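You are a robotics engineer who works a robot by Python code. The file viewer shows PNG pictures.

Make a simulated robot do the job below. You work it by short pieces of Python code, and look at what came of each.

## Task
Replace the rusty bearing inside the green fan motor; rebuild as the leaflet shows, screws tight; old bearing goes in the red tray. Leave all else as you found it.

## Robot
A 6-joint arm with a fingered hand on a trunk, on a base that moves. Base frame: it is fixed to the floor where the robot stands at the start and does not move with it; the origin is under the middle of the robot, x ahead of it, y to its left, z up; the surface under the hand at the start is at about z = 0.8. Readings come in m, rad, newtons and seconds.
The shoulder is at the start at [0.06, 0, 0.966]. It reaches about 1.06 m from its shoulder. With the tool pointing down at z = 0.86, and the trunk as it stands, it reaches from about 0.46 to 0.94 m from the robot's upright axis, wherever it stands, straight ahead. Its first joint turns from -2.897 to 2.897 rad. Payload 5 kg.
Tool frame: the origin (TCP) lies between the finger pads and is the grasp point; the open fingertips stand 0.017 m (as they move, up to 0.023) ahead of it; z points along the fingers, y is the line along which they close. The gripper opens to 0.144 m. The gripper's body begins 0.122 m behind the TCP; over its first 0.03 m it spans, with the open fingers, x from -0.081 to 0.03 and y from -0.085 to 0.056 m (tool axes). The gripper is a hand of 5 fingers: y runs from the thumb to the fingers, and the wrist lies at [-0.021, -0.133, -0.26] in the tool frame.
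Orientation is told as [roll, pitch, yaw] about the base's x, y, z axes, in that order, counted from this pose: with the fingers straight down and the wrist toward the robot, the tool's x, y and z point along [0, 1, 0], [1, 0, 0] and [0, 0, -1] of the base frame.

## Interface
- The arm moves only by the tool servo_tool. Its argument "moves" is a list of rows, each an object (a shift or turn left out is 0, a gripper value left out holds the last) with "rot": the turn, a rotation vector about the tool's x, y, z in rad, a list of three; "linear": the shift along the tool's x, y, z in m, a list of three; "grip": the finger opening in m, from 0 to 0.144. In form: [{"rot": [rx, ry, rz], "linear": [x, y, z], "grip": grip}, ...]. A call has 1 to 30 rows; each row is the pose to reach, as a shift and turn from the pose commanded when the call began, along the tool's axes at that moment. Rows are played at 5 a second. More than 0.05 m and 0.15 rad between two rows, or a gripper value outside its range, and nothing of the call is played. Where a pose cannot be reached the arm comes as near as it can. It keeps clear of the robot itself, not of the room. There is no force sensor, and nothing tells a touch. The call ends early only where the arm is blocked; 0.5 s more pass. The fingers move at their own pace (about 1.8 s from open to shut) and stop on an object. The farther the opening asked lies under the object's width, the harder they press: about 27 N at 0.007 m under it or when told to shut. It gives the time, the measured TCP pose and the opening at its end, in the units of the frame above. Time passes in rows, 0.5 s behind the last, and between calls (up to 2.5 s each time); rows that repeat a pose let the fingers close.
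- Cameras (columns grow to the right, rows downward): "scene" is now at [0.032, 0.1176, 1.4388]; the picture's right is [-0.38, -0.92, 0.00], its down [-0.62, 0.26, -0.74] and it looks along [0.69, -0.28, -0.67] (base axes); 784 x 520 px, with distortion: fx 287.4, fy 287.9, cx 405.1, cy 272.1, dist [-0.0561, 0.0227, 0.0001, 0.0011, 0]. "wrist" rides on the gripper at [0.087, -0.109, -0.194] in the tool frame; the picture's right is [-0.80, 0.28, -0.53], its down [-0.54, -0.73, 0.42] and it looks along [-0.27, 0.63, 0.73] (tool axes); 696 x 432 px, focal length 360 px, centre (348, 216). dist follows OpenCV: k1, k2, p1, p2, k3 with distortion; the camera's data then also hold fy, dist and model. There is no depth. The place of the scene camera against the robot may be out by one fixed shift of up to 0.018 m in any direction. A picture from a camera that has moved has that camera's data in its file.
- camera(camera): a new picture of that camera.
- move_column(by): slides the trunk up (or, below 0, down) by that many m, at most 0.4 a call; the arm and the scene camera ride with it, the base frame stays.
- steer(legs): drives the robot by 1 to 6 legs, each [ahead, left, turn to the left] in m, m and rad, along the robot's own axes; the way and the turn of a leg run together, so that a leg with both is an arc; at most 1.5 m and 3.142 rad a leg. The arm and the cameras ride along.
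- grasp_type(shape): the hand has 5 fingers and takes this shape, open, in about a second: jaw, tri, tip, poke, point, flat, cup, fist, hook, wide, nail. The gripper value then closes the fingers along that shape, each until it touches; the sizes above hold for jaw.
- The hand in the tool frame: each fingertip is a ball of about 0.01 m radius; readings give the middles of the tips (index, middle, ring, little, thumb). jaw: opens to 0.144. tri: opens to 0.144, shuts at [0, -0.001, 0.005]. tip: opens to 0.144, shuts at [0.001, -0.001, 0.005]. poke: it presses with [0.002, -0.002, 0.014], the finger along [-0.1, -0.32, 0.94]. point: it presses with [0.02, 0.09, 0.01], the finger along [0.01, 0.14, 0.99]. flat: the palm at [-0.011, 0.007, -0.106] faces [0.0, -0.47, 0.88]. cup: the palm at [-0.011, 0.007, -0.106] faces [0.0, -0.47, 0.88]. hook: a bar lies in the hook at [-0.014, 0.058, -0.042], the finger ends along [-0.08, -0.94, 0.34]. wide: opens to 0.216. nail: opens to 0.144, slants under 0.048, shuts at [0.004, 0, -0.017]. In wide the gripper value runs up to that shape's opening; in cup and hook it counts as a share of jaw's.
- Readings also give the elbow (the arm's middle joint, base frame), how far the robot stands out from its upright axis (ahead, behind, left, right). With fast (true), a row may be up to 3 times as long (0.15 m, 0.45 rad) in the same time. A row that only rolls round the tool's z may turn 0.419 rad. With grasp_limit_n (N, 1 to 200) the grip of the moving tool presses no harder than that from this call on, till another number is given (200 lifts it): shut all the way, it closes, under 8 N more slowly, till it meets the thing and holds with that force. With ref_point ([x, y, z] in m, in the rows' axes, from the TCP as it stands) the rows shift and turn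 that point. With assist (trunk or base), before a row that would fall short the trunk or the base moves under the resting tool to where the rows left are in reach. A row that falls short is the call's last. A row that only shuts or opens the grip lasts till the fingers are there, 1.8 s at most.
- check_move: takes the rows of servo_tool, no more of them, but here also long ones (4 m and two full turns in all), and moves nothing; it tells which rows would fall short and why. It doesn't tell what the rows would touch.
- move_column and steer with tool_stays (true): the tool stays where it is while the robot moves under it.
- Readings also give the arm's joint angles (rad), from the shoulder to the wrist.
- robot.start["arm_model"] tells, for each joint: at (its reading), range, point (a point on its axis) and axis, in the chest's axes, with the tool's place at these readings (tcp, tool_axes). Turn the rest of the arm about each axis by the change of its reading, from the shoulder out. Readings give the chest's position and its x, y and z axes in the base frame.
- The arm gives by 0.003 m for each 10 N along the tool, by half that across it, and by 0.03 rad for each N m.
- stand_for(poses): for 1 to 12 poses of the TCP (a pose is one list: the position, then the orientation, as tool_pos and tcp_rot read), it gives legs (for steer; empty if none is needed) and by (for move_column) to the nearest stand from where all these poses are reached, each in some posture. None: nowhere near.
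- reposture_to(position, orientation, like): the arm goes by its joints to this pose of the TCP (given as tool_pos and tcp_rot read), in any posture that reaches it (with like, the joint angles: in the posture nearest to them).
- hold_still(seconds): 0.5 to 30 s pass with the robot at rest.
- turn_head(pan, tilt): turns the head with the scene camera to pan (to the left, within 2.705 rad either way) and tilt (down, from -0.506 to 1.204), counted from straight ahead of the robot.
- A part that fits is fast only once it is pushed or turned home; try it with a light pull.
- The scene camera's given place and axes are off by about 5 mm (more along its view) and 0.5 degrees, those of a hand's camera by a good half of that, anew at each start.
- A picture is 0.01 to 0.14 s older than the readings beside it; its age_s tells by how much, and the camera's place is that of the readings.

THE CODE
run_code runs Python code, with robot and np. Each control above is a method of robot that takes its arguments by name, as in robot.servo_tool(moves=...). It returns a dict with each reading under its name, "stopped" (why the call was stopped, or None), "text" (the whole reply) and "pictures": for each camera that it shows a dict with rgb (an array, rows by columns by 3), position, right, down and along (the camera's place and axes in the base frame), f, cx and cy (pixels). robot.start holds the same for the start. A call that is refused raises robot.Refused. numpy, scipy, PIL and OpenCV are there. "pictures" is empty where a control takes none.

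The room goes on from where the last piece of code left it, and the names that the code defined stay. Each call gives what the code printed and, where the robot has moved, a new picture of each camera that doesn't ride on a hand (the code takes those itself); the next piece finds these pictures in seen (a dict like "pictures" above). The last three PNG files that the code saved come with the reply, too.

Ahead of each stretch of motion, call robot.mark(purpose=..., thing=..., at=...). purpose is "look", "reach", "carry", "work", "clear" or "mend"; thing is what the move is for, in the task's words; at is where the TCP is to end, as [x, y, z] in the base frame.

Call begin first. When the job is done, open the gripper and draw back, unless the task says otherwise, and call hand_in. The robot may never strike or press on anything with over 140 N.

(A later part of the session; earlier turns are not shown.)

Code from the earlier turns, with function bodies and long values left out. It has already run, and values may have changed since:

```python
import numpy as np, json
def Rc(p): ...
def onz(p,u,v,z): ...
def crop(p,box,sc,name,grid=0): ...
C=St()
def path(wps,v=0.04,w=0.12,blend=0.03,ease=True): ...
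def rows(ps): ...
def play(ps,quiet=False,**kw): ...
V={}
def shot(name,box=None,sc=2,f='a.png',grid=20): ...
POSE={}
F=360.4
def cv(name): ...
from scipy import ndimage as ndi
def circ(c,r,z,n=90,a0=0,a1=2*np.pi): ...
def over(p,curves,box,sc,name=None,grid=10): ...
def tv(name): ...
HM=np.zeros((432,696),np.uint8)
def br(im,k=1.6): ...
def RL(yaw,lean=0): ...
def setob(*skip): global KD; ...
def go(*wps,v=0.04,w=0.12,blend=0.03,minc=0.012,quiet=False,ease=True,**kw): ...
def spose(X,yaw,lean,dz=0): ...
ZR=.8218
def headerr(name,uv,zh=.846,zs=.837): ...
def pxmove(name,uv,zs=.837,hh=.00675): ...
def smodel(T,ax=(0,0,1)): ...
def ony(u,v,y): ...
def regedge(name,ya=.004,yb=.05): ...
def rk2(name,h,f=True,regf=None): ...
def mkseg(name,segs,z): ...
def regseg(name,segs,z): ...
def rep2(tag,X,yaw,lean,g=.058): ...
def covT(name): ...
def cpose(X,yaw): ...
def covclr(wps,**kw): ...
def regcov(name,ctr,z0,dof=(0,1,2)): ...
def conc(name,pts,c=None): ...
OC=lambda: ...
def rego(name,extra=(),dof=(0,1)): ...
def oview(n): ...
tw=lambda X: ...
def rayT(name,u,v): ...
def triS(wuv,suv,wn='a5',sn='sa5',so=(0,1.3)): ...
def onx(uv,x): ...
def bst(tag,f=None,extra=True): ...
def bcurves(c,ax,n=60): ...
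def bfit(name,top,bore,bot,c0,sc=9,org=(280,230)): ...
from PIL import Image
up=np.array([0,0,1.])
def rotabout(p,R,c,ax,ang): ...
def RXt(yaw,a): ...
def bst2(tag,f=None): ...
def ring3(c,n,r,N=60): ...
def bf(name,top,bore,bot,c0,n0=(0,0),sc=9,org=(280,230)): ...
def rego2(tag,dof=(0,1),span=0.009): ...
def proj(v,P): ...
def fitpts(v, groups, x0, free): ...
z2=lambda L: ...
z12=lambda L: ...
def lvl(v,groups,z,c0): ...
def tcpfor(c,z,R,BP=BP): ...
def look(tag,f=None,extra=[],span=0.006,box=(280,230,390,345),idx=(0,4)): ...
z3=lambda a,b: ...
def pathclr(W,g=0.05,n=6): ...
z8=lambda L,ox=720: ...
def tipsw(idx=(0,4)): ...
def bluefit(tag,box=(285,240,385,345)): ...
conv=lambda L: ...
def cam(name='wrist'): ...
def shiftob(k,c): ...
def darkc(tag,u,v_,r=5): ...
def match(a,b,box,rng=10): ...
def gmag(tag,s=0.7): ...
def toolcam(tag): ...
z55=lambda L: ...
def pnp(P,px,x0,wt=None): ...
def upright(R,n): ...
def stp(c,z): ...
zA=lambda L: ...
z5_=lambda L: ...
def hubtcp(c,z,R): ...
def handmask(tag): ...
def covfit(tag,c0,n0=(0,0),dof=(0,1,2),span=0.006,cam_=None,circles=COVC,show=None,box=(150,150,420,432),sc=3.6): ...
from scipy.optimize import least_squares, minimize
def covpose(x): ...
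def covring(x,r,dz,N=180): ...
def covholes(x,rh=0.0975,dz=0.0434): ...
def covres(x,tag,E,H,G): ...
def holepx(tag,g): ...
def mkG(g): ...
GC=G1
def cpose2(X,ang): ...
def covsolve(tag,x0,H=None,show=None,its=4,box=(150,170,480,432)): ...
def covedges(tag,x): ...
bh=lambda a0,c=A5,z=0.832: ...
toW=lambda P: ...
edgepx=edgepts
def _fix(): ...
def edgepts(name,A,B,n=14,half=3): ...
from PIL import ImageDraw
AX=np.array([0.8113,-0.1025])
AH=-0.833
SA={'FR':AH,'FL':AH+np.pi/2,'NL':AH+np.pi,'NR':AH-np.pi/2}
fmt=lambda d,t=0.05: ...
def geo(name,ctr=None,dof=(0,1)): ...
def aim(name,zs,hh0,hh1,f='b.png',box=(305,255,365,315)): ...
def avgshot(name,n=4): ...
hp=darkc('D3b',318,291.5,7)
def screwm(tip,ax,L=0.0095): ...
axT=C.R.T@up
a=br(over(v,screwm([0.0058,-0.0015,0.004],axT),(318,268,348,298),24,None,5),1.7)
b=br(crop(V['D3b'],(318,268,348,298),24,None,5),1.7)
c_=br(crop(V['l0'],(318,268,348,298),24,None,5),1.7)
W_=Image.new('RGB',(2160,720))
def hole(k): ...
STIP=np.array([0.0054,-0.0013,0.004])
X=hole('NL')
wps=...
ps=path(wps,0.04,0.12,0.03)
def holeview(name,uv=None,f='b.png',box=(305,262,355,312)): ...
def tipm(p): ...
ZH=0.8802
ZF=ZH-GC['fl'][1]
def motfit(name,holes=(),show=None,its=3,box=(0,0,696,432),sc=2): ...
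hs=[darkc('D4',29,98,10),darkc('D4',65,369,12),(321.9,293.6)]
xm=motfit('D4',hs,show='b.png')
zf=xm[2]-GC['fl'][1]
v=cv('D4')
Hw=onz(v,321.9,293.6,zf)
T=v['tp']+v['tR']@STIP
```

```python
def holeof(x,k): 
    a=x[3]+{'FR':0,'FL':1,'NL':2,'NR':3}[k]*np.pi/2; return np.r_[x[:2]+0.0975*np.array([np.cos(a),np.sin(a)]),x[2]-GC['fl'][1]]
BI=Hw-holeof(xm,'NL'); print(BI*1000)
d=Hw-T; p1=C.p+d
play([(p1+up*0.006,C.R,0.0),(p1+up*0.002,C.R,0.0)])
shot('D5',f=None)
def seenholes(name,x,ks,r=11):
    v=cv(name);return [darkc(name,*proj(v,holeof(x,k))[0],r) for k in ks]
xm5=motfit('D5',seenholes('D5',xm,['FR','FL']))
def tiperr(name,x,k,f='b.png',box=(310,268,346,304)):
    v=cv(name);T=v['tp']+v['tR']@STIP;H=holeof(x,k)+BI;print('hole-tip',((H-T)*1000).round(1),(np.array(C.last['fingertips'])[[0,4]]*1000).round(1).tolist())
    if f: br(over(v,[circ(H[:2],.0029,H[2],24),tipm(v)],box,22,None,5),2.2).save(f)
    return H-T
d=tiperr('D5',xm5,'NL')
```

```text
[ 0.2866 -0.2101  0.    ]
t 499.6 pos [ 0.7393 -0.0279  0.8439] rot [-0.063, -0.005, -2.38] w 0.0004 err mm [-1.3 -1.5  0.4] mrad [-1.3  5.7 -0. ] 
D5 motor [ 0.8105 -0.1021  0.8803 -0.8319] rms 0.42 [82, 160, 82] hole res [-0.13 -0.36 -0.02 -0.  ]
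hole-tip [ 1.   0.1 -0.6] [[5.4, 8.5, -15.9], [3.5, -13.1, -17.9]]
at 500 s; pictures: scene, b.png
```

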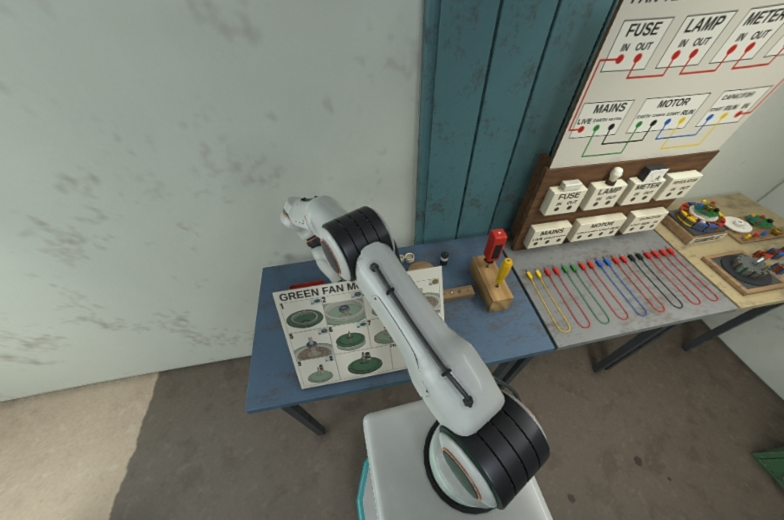

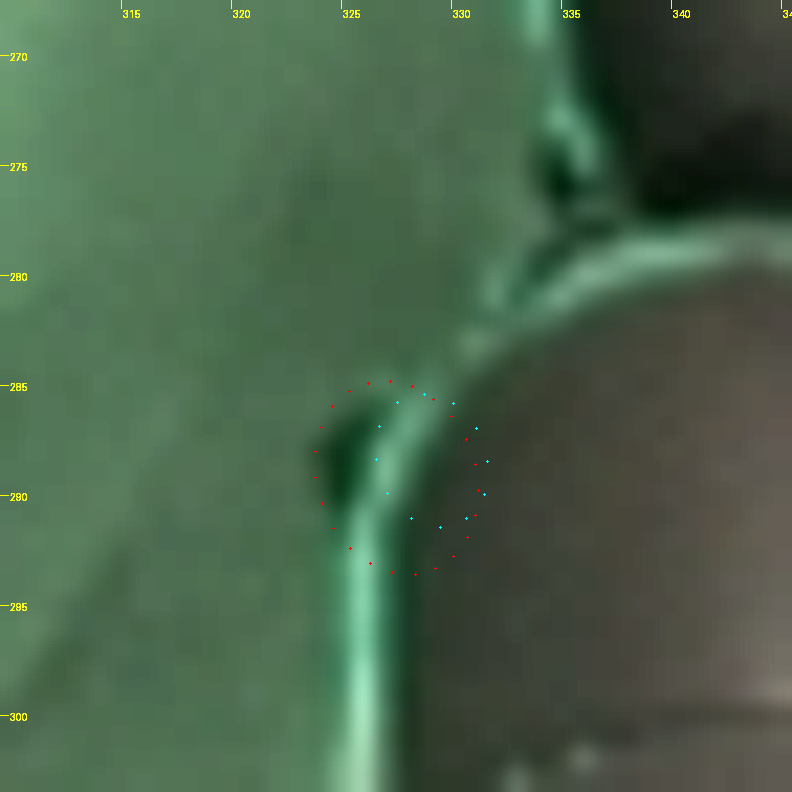

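```python
p1=C.p+[0.0008,0.0003,0]
play([(p1,C.R,0.0)]+[(p1-up*dz,C.R,0.0) for dz in (0.002,0.004,0.006)])
shot('D6',f=None)
xm6=motfit('D6',seenholes('D6',xm5,['FR','FL'])); d=tiperr('D6',xm6,'NL'); print(C.last['gripper_width'])
```

```text
t 500.8 pos [ 0.7405 -0.0255  0.841 ] rot [-0.061, -0.003, -2.381] w 0.0004 err mm [-0.9  0.6  3.5] mrad [-1.3  2.9 -1. ] 
D6 motor [ 0.8106 -0.1019  0.8796 -0.8316] rms 0.47 [82, 156, 82] hole res [-0.08 -0.29 -0.06  0.38]
hole-tip [-0.7 -0.6  1.7] [[5.4, 8.5, -15.9], [3.3, -13.8, -16.7]]
0.0004
at 501 s; pictures: scene, b.png
```

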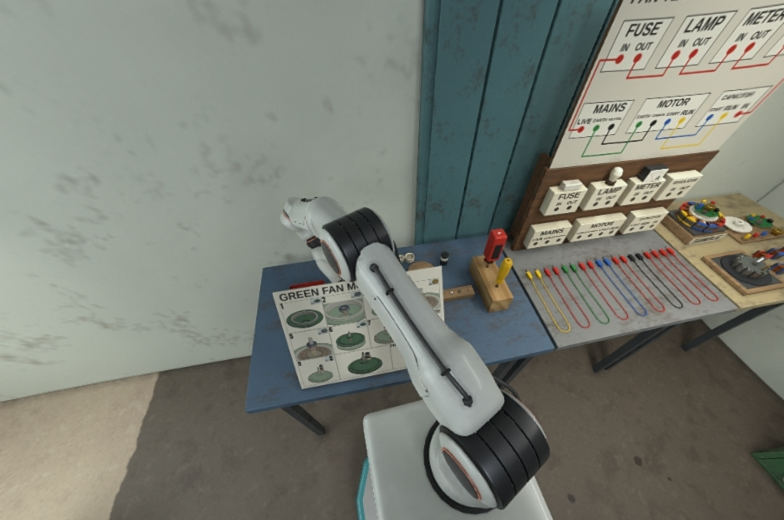

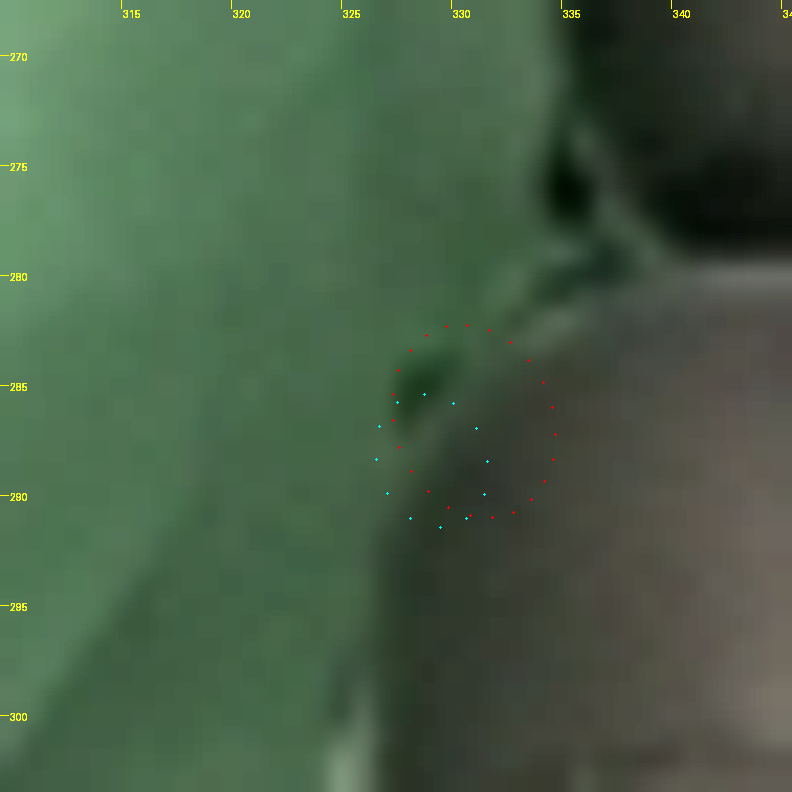

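```python
def mont2(names,box,sc,f='c.png',k=2.0,cols=None):
    ims=[br(crop(V[n],box,sc,None,5),k) for n in names]; w_,h_=ims[0].size; cols=cols or len(ims); rws=-(-len(ims)//cols)
    W_=Image.new('RGB',(w_*cols,h_*rws))
    for i,im in enumerate(ims): ImageDraw.Draw(im).text((w_//2,h_-14),names[i],fill=(255,0,0)); W_.paste(im,(i%cols*w_,i//cols*h_))
    Image.fromarray(np.asarray(W_).copy()).save(f)
mont2(['D4','D5','D6'],(315,255,365,310),12,k=2.3)
print(C.log[-1][5],C.log[-2][5])
```

```text
[-0.394, 1.131, 0.0, 1.0, -0.84, 2.011, 2.131] [-0.393, 1.124, 0.0, 1.009, -0.841, 2.012, 2.128]
at 501 s; pictures: c.png
```

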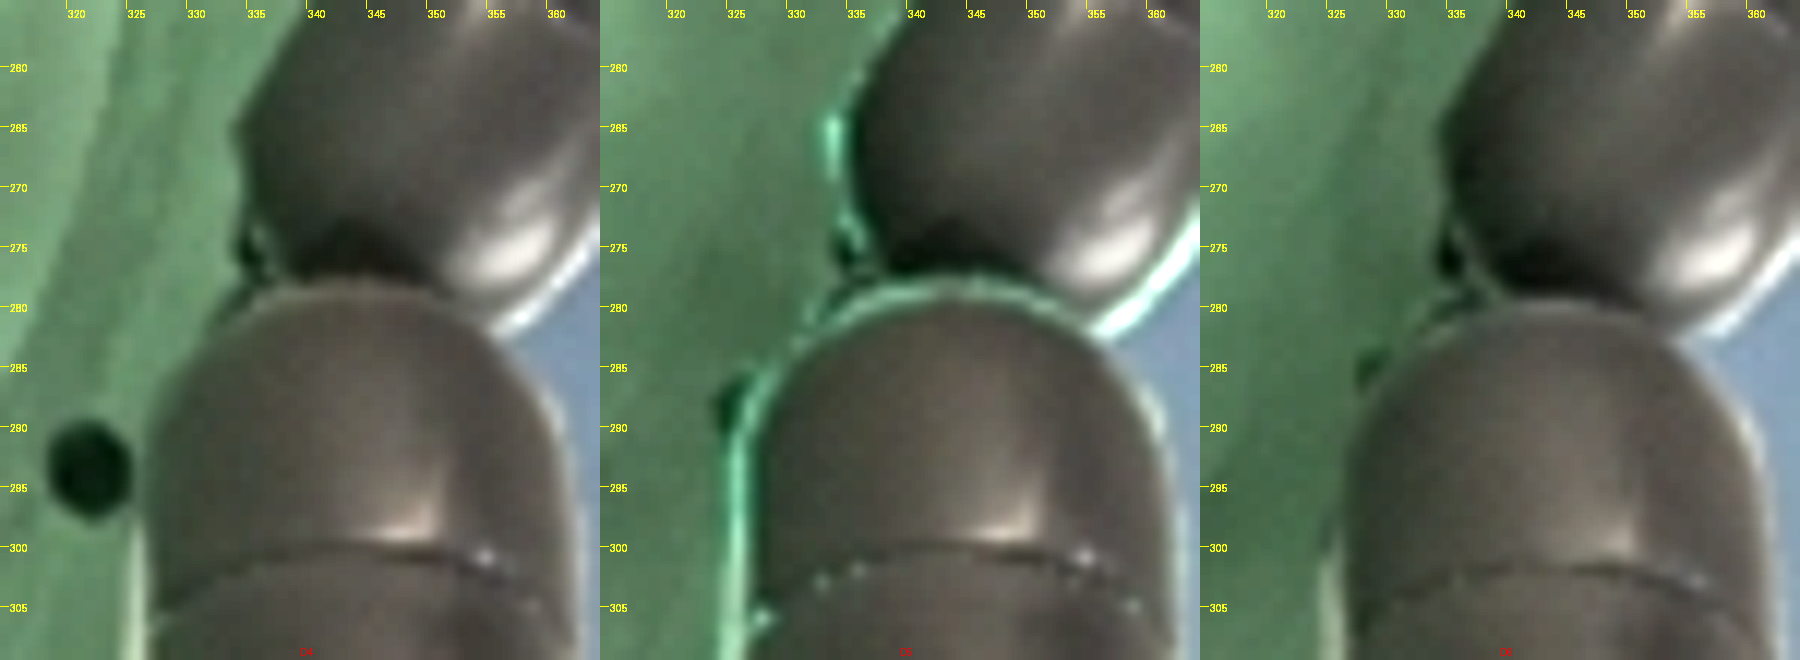

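```python
p0_=C.p.copy(); p1=p0_+[-0.0007,-0.0009,0]
play([(p0_+up*0.004,C.R,0.0),(p1+up*0.0045,C.R,0.0),(p1+up*0.003,C.R,0.0),(p1+up*0.0015,C.R,0.0)])
shot('D7',f=None)
xm7=motfit('D7',seenholes('D7',xm6,['FR','FL'])); d=tiperr('D7',xm7,'NL'); print(C.last['gripper_width'])
mont2(['D5','D6','D7'],(315,255,365,310),12,k=2.3)
```

```text
t 502.1 pos [ 0.7415 -0.0268  0.8439] rot [-0.061, -0.003, -2.383] w 0.0004 err mm [0.8 0.2 4.9] mrad [-1.3  2.9 -3. ] 
D7 motor [ 0.8114 -0.1016  0.8809 -0.8319] rms 0.46 [83, 147, 82] hole res [-0.31 -0.3  -0.12  0.45]
hole-tip [0.6 0.7 0.5] [[4.5, 9.7, -15.6], [2.9, -11.8, -17.7]]
0.0004
at 502 s; pictures: scene, b.png, c.png
```

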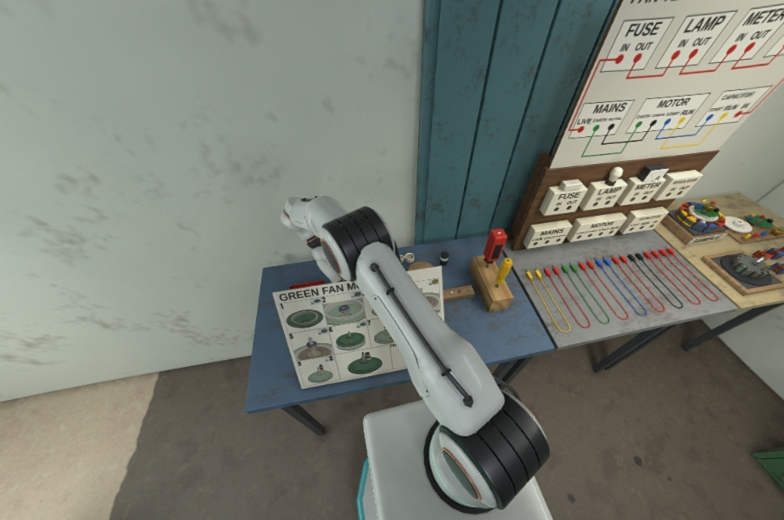

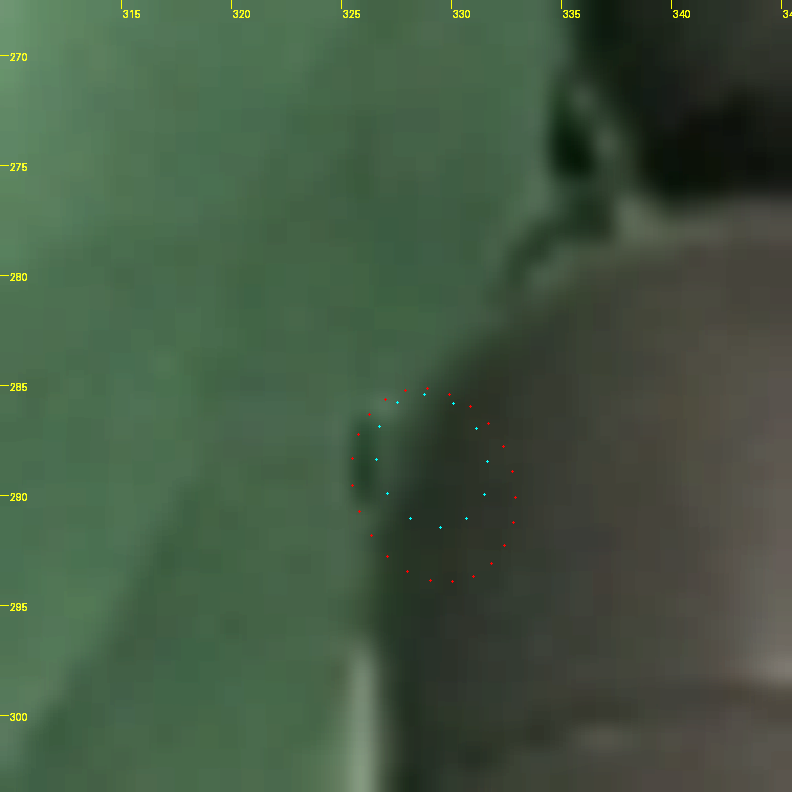

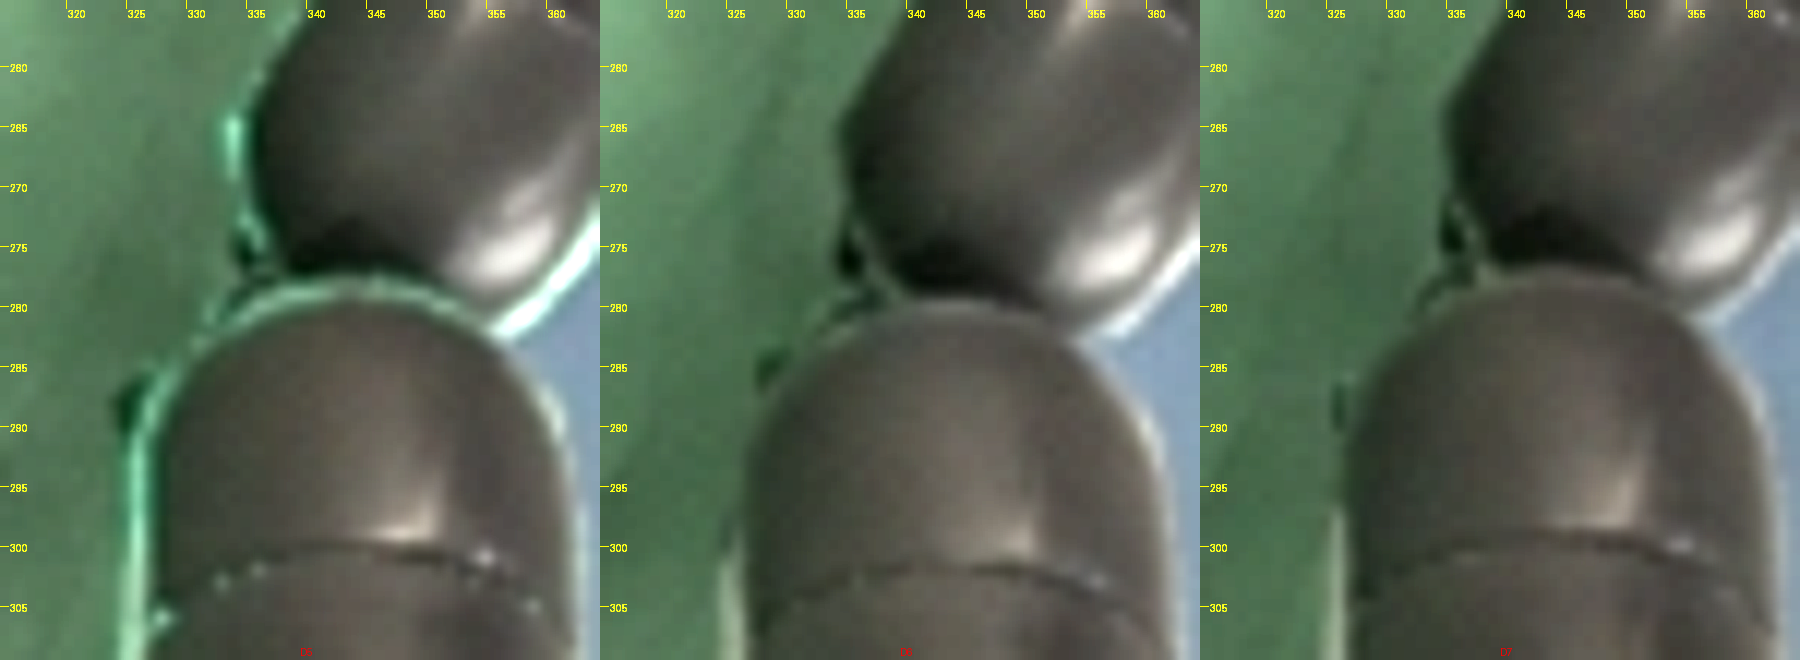

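```python
p1=np.array([0.7413,-0.0263,C.p[2]])
play([(p1+up*0.002,C.R,0.0),(p1+up*0.002,C.R,0.0),(p1+up*0.0008,C.R,0.0),(p1,C.R,0.0)])
shot('D8',f=None)
xm8=motfit('D8',seenholes('D8',xm7,['FR','FL'])); d=tiperr('D8',xm8,'NL'); print(C.last['gripper_width'])
mont2(['D6','D7','D8'],(315,255,365,310),12,k=2.3)
```

```text
t 503.0 pos [ 0.7404 -0.0258  0.8432] rot [-0.062, -0.005, -2.382] w 0.0004 err mm [-0.9  0.5  4.2] mrad [-2.  5. -2.] 
D8 motor [ 0.8102 -0.1015  0.8809 -0.8321] rms 0.43 [82, 150, 82] hole res [-0.05 -0.28 -0.03  0.08]
hole-tip [ 0.3 -0.2  0.4] [[4.5, 9.7, -15.6], [3.9, -12.6, -18.0]]
0.0004
at 503 s; pictures: scene, b.png, c.png
```

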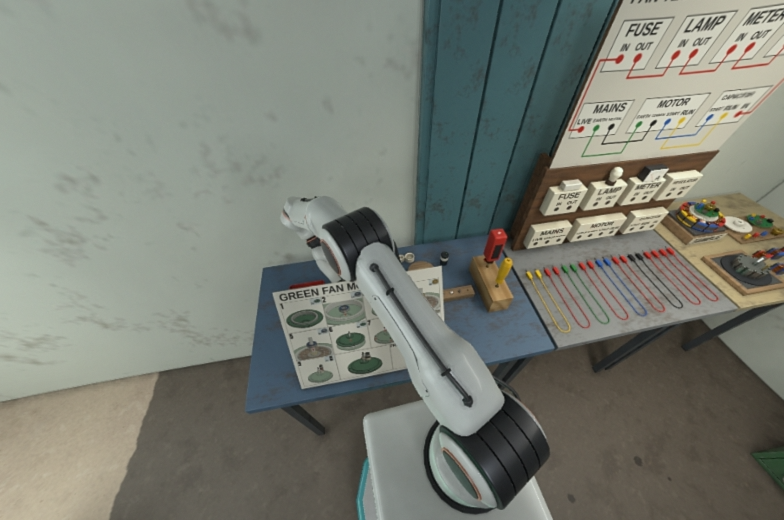

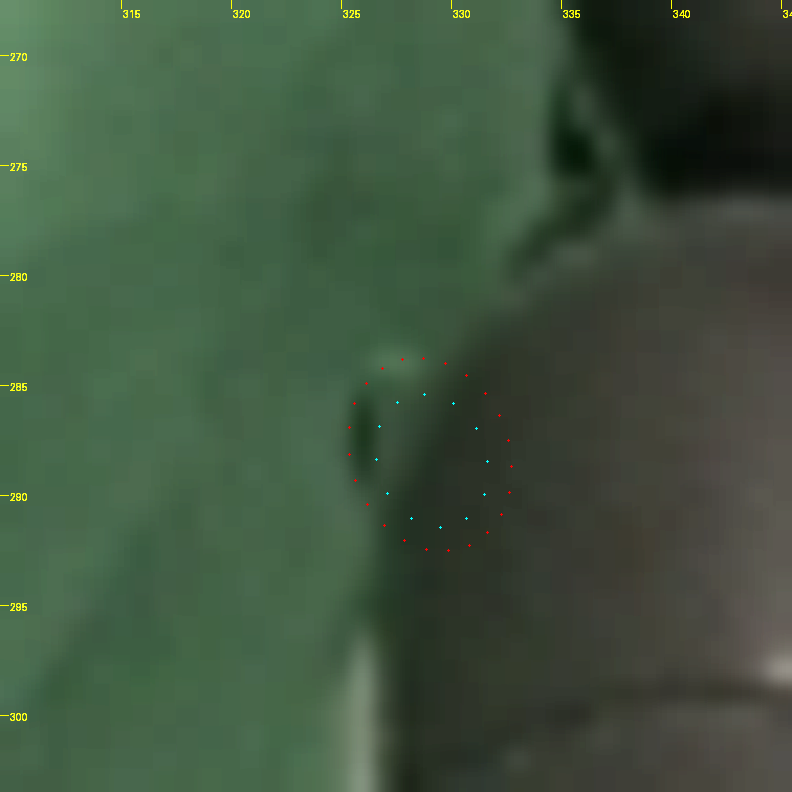

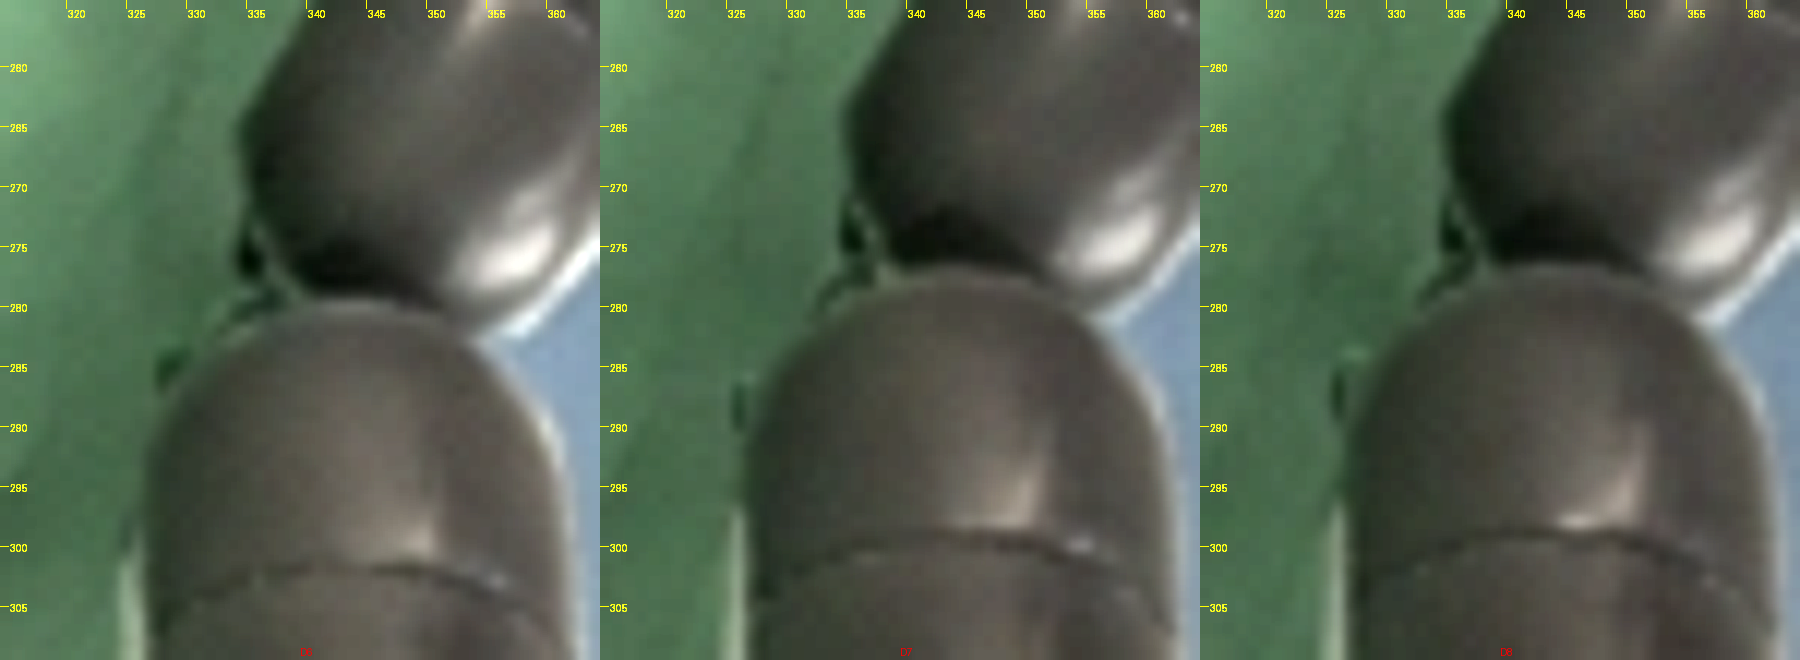

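```python
robot.mark(purpose='mend',thing='screw',at=[0.7413,-0.0263,0.837])
p1=np.array([0.7413,-0.0263,0.8448])
play([(p1-up*0.002,C.R,0.0),(p1,C.R,0.0)])
avgshot('D9',3)
xm9=motfit('D9',seenholes('D9',xm8,['FR','FL'])); d=tiperr('D9',xm9,'NL'); print(C.last['gripper_width'])
mont2(['D5','D8','D9'],(320,272,345,297),24,k=2.6)
```

```text
t 503.9 pos [ 0.7415 -0.0272  0.8475] rot [-0.062, -0.003, -2.38] w 0.0004 err mm [ 0.2 -0.9  2.7] mrad [-0.6  3.6 -0. ] 
D9 motor [ 0.8111 -0.1016  0.8806 -0.8312] rms 0.43 [84, 147, 82] hole res [-0.29 -0.23 -0.12  0.53]
hole-tip [ 0.1  0.3 -3.6] [[4.6, 7.1, -14.4], [3.9, -12.6, -18.0]]
0.0004
at 504 s; pictures: scene, b.png, c.png
```

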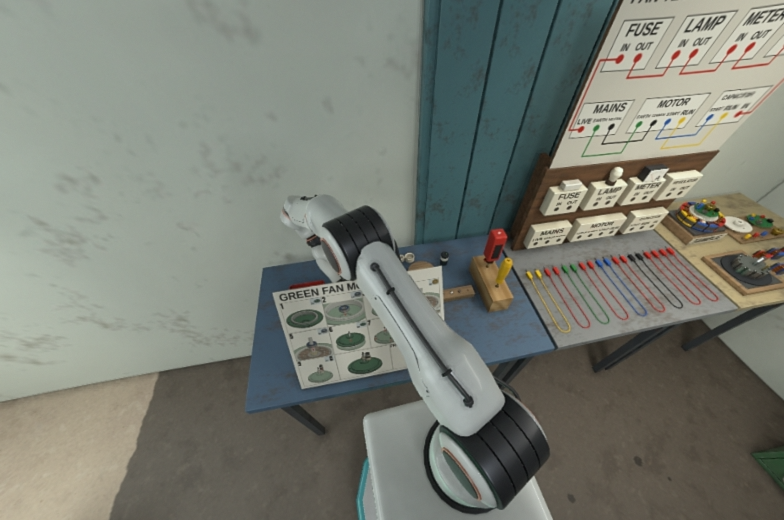

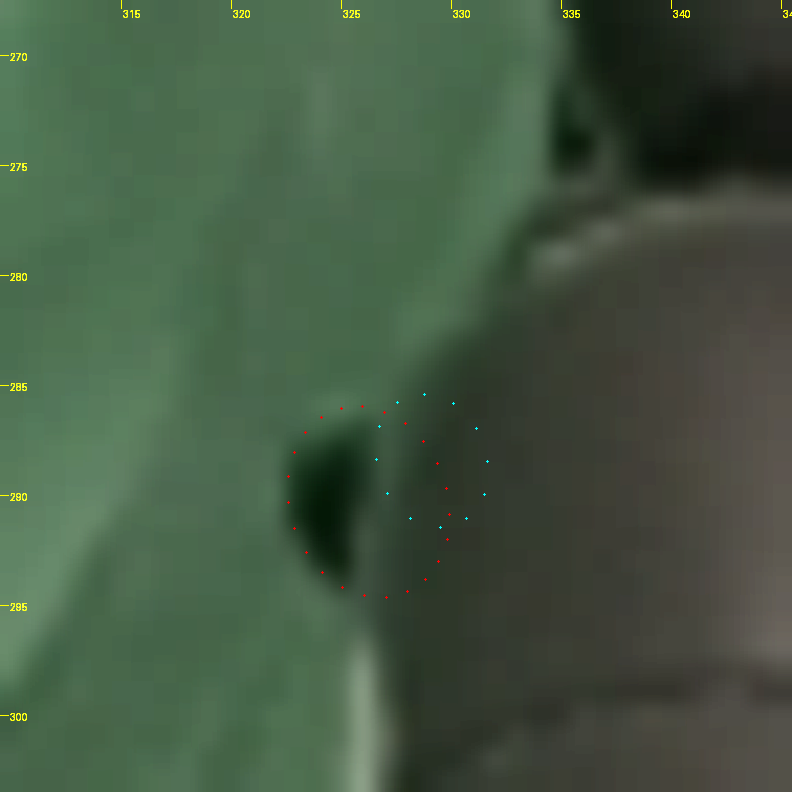

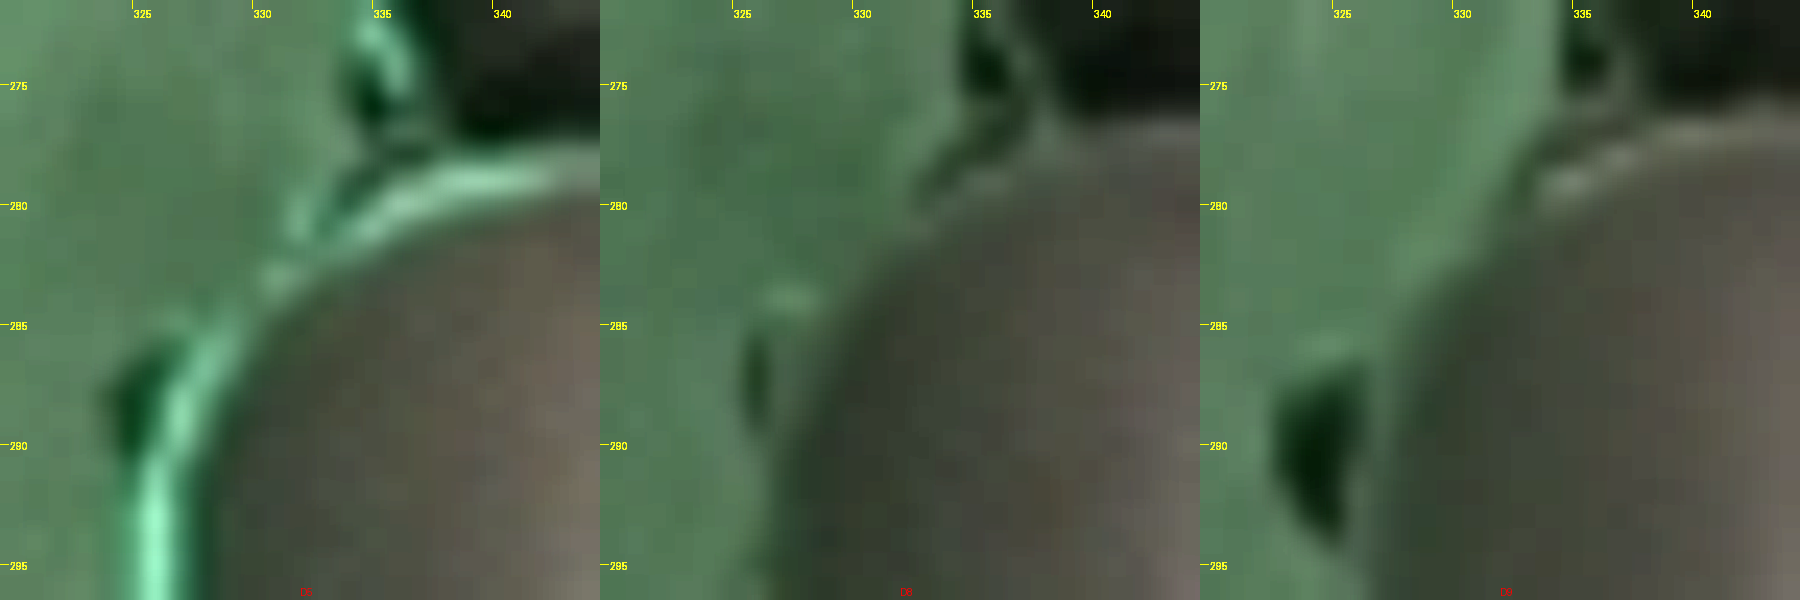

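```python
p1=C.p+[0.0009,0.0017,0]
play([(p1,C.R,0.0),(p1-up*0.0015,C.R,0.0),(p1-up*0.0027,C.R,0.0)])
avgshot('D10',3)
xm10=motfit('D10',seenholes('D10',xm9,['FR','FL'])); d=tiperr('D10',xm10,'NL',f=None); print(C.last['gripper_width'])
mont2(['D6','D9','D10'],(320,272,345,297),24,k=2.6)
```

```text
t 504.9 pos [ 0.7429 -0.0259  0.844 ] rot [-0.062, -0.005, -2.38] w 0.0004 err mm [ 0.7 -1.3  1.9] mrad [-2.  5. -0.] 
D10 motor [ 0.8105 -0.1021  0.8804 -0.8313] rms 0.44 [83, 156, 81] hole res [-0.07 -0.29 -0.05  0.18]
hole-tip [-1.8 -1.2 -0.3] [[4.6, 7.1, -14.4], [3.9, -12.6, -18.0]]
0.0004
at 505 s; pictures: scene, c.png
```

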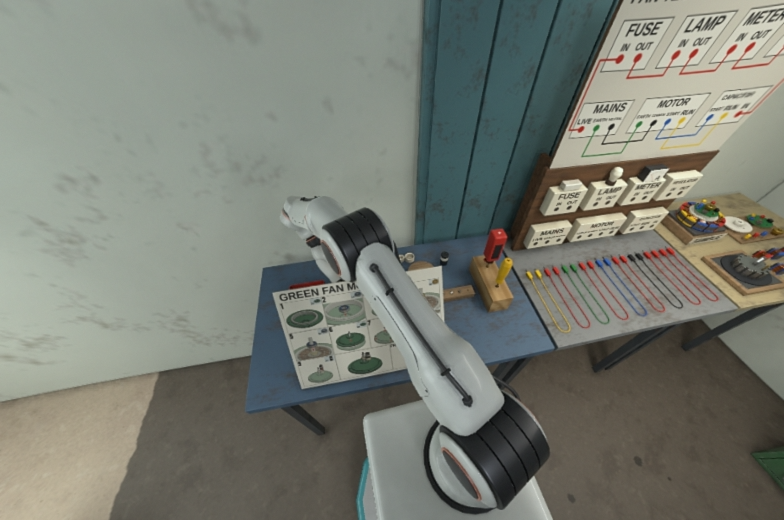

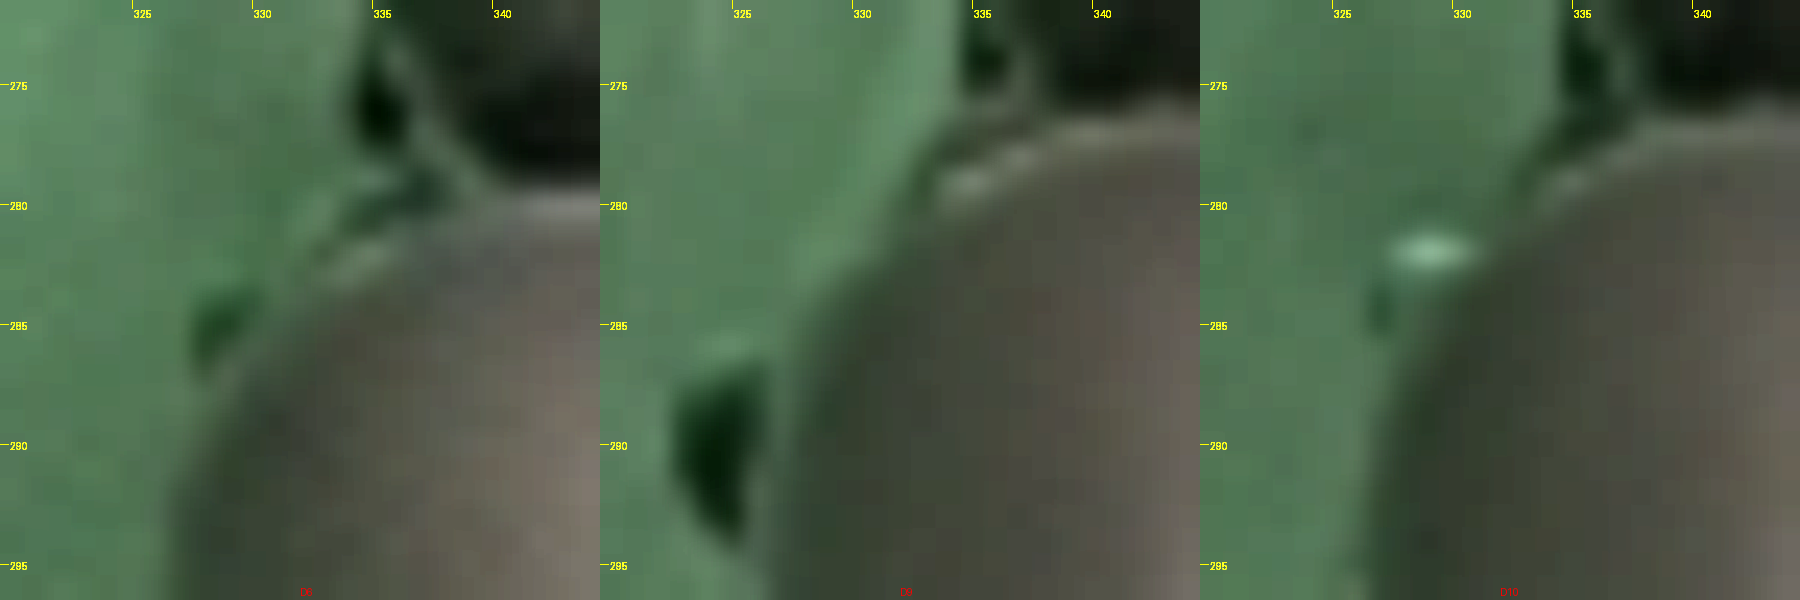

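```python
p1=C.p.copy()
play([(p1-up*dz,C.R,0.0) for dz in (0.0015,0.003,0.0045,0.0058)])
avgshot('D11',2)
xm11=motfit('D11',seenholes('D11',xm10,['FR','FL'])); d=tiperr('D11',xm11,'NL',f=None); print(C.last['gripper_width'])
mont2(['D6','D10','D11'],(320,266,351,297),20,k=2.6)
```

```text
t 506.1 pos [ 0.7414 -0.0253  0.8373] rot [-0.062, -0.005, -2.38] w 0.0004 err mm [-0.8 -0.7  1. ] mrad [-2.  5. -0.] 
D11 motor [ 0.8104 -0.1026  0.8791 -0.8313] rms 0.42 [85, 165, 82] hole res [-0.07 -0.31 -0.05  0.19]
hole-tip [-0.9 -2.3  4.9] [[6.7, 7.9, -14.5], [3.6, -11.2, -18.5]]
0.0004
at 506 s; pictures: scene, c.png
```

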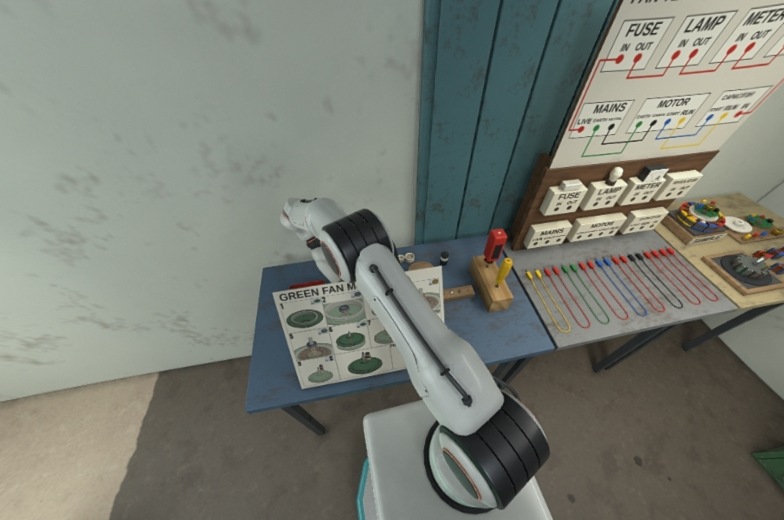

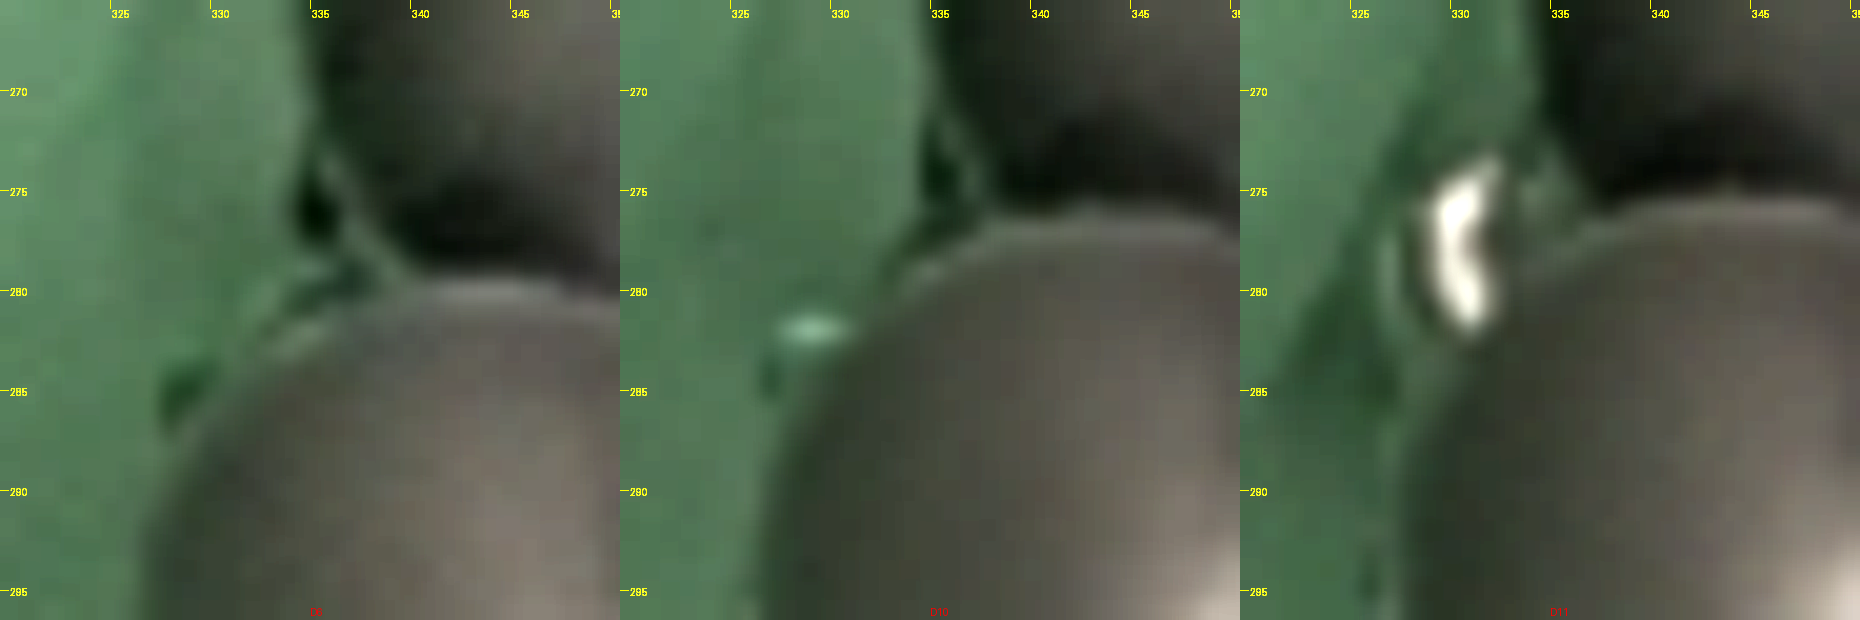

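```python
avgshot('D11',6)
v=cv('D11'); H=holeof(xm11,'NL')+BI; print(proj(v,H), (v['tR'].T@(H-v['tp'])*1000).round(1))
a=br(crop(V['D11'],(315,260,355,300),22,None,5),1.5)
b=br(over(v,[circ(H[:2],.0029,H[2],24),circ(H[:2],.004,H[2]+.0035,24),circ(H[:2],.004,H[2]+.008,24)],(315,260,355,300),22,None,5),3.0)
W_=Image.new('RGB',(1760,880));W_.paste(a,(0,0));W_.paste(b,(880,0));Image.fromarray(np.asarray(W_).copy()).save('d.png')
crop(V['D11'],(0,0,696,432),2,'a.png',50);
```

```text
[[333.1103 282.7966]] [ 6.1  1.  -0.9]
at 506 s; pictures: d.png, a.png
```

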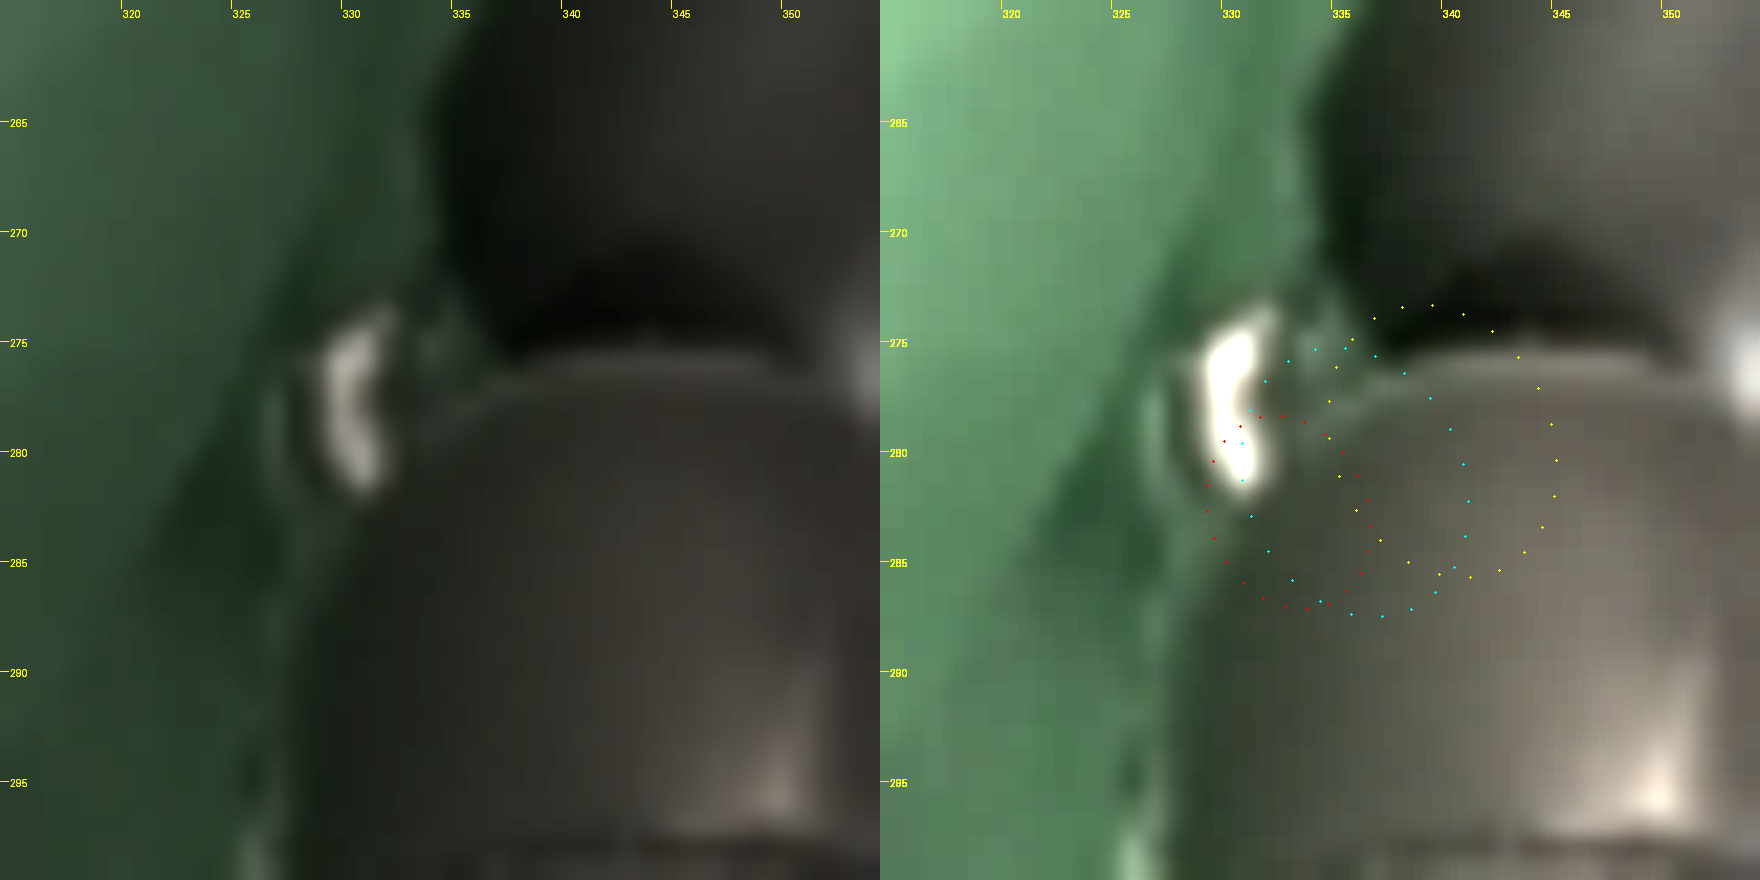

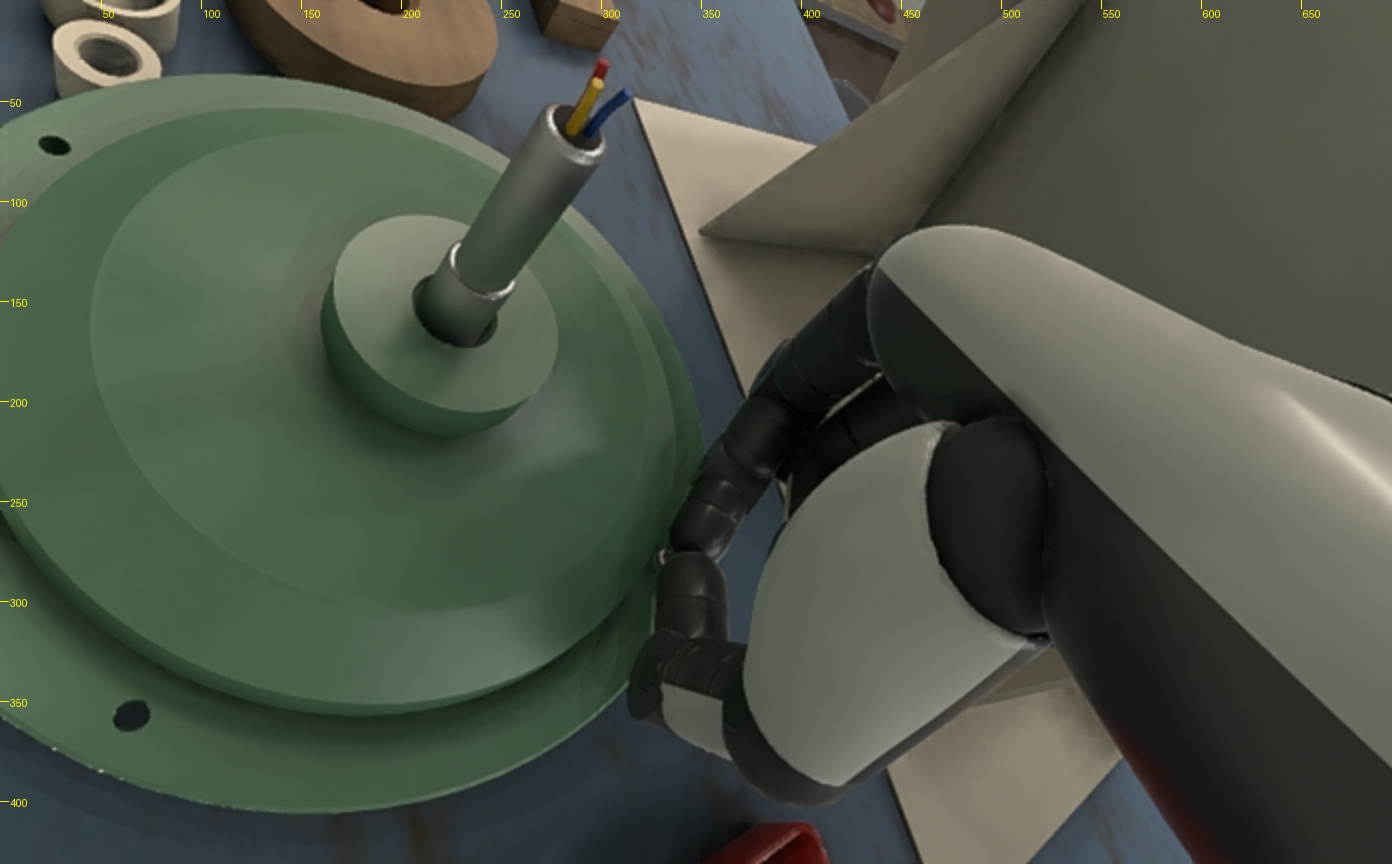

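```python
xt=C.R[:,0].copy(); xt[2]=0; xt/=np.linalg.norm(xt); yt=C.R[:,1].copy()
p1=C.p.copy()
play([(p1-xt*0.001+up*0.0004,C.R,0.0),(p1-xt*0.002+up*0.0007,C.R,0.0)])
avgshot('D12',4)
xm12=motfit('D12',seenholes('D12',xm11,['FR','FL']))
def htool(name,x,k):
    v=cv(name); H=holeof(x,k)+BI; print(name,'hole px',proj(v,H).round(1),'in tool',(v['tR'].T@(H-v['tp'])*1000).round(1),'w',V[name]['w'],(np.array(C.last['fingertips'])[[0,4]]*1000).round(1).tolist()); return H
htool('D12',xm12,'NL')
mont2(['D11','D12'],(315,260,355,300),22,k=2.0)
```

```text
t 507.0 pos [ 0.7399 -0.0237  0.8397] rot [-0.065, -0.006, -2.382] w 0.0004 err mm [-0.9 -0.5  2.7] mrad [-0.5  7.8 -2. ] 
D12 motor [ 0.8109 -0.1021  0.8809 -0.8302] rms 0.45 [82, 162, 81] hole res [-0.23 -0.28 -0.11  0.24]
D12 hole px [[329.7 281.9]] in tool [ 8.5  0.3 -0.8] w 0.0004 [[4.9, 8.7, -15.4], [3.6, -11.2, -17.9]]
at 507 s; pictures: scene, c.png
```

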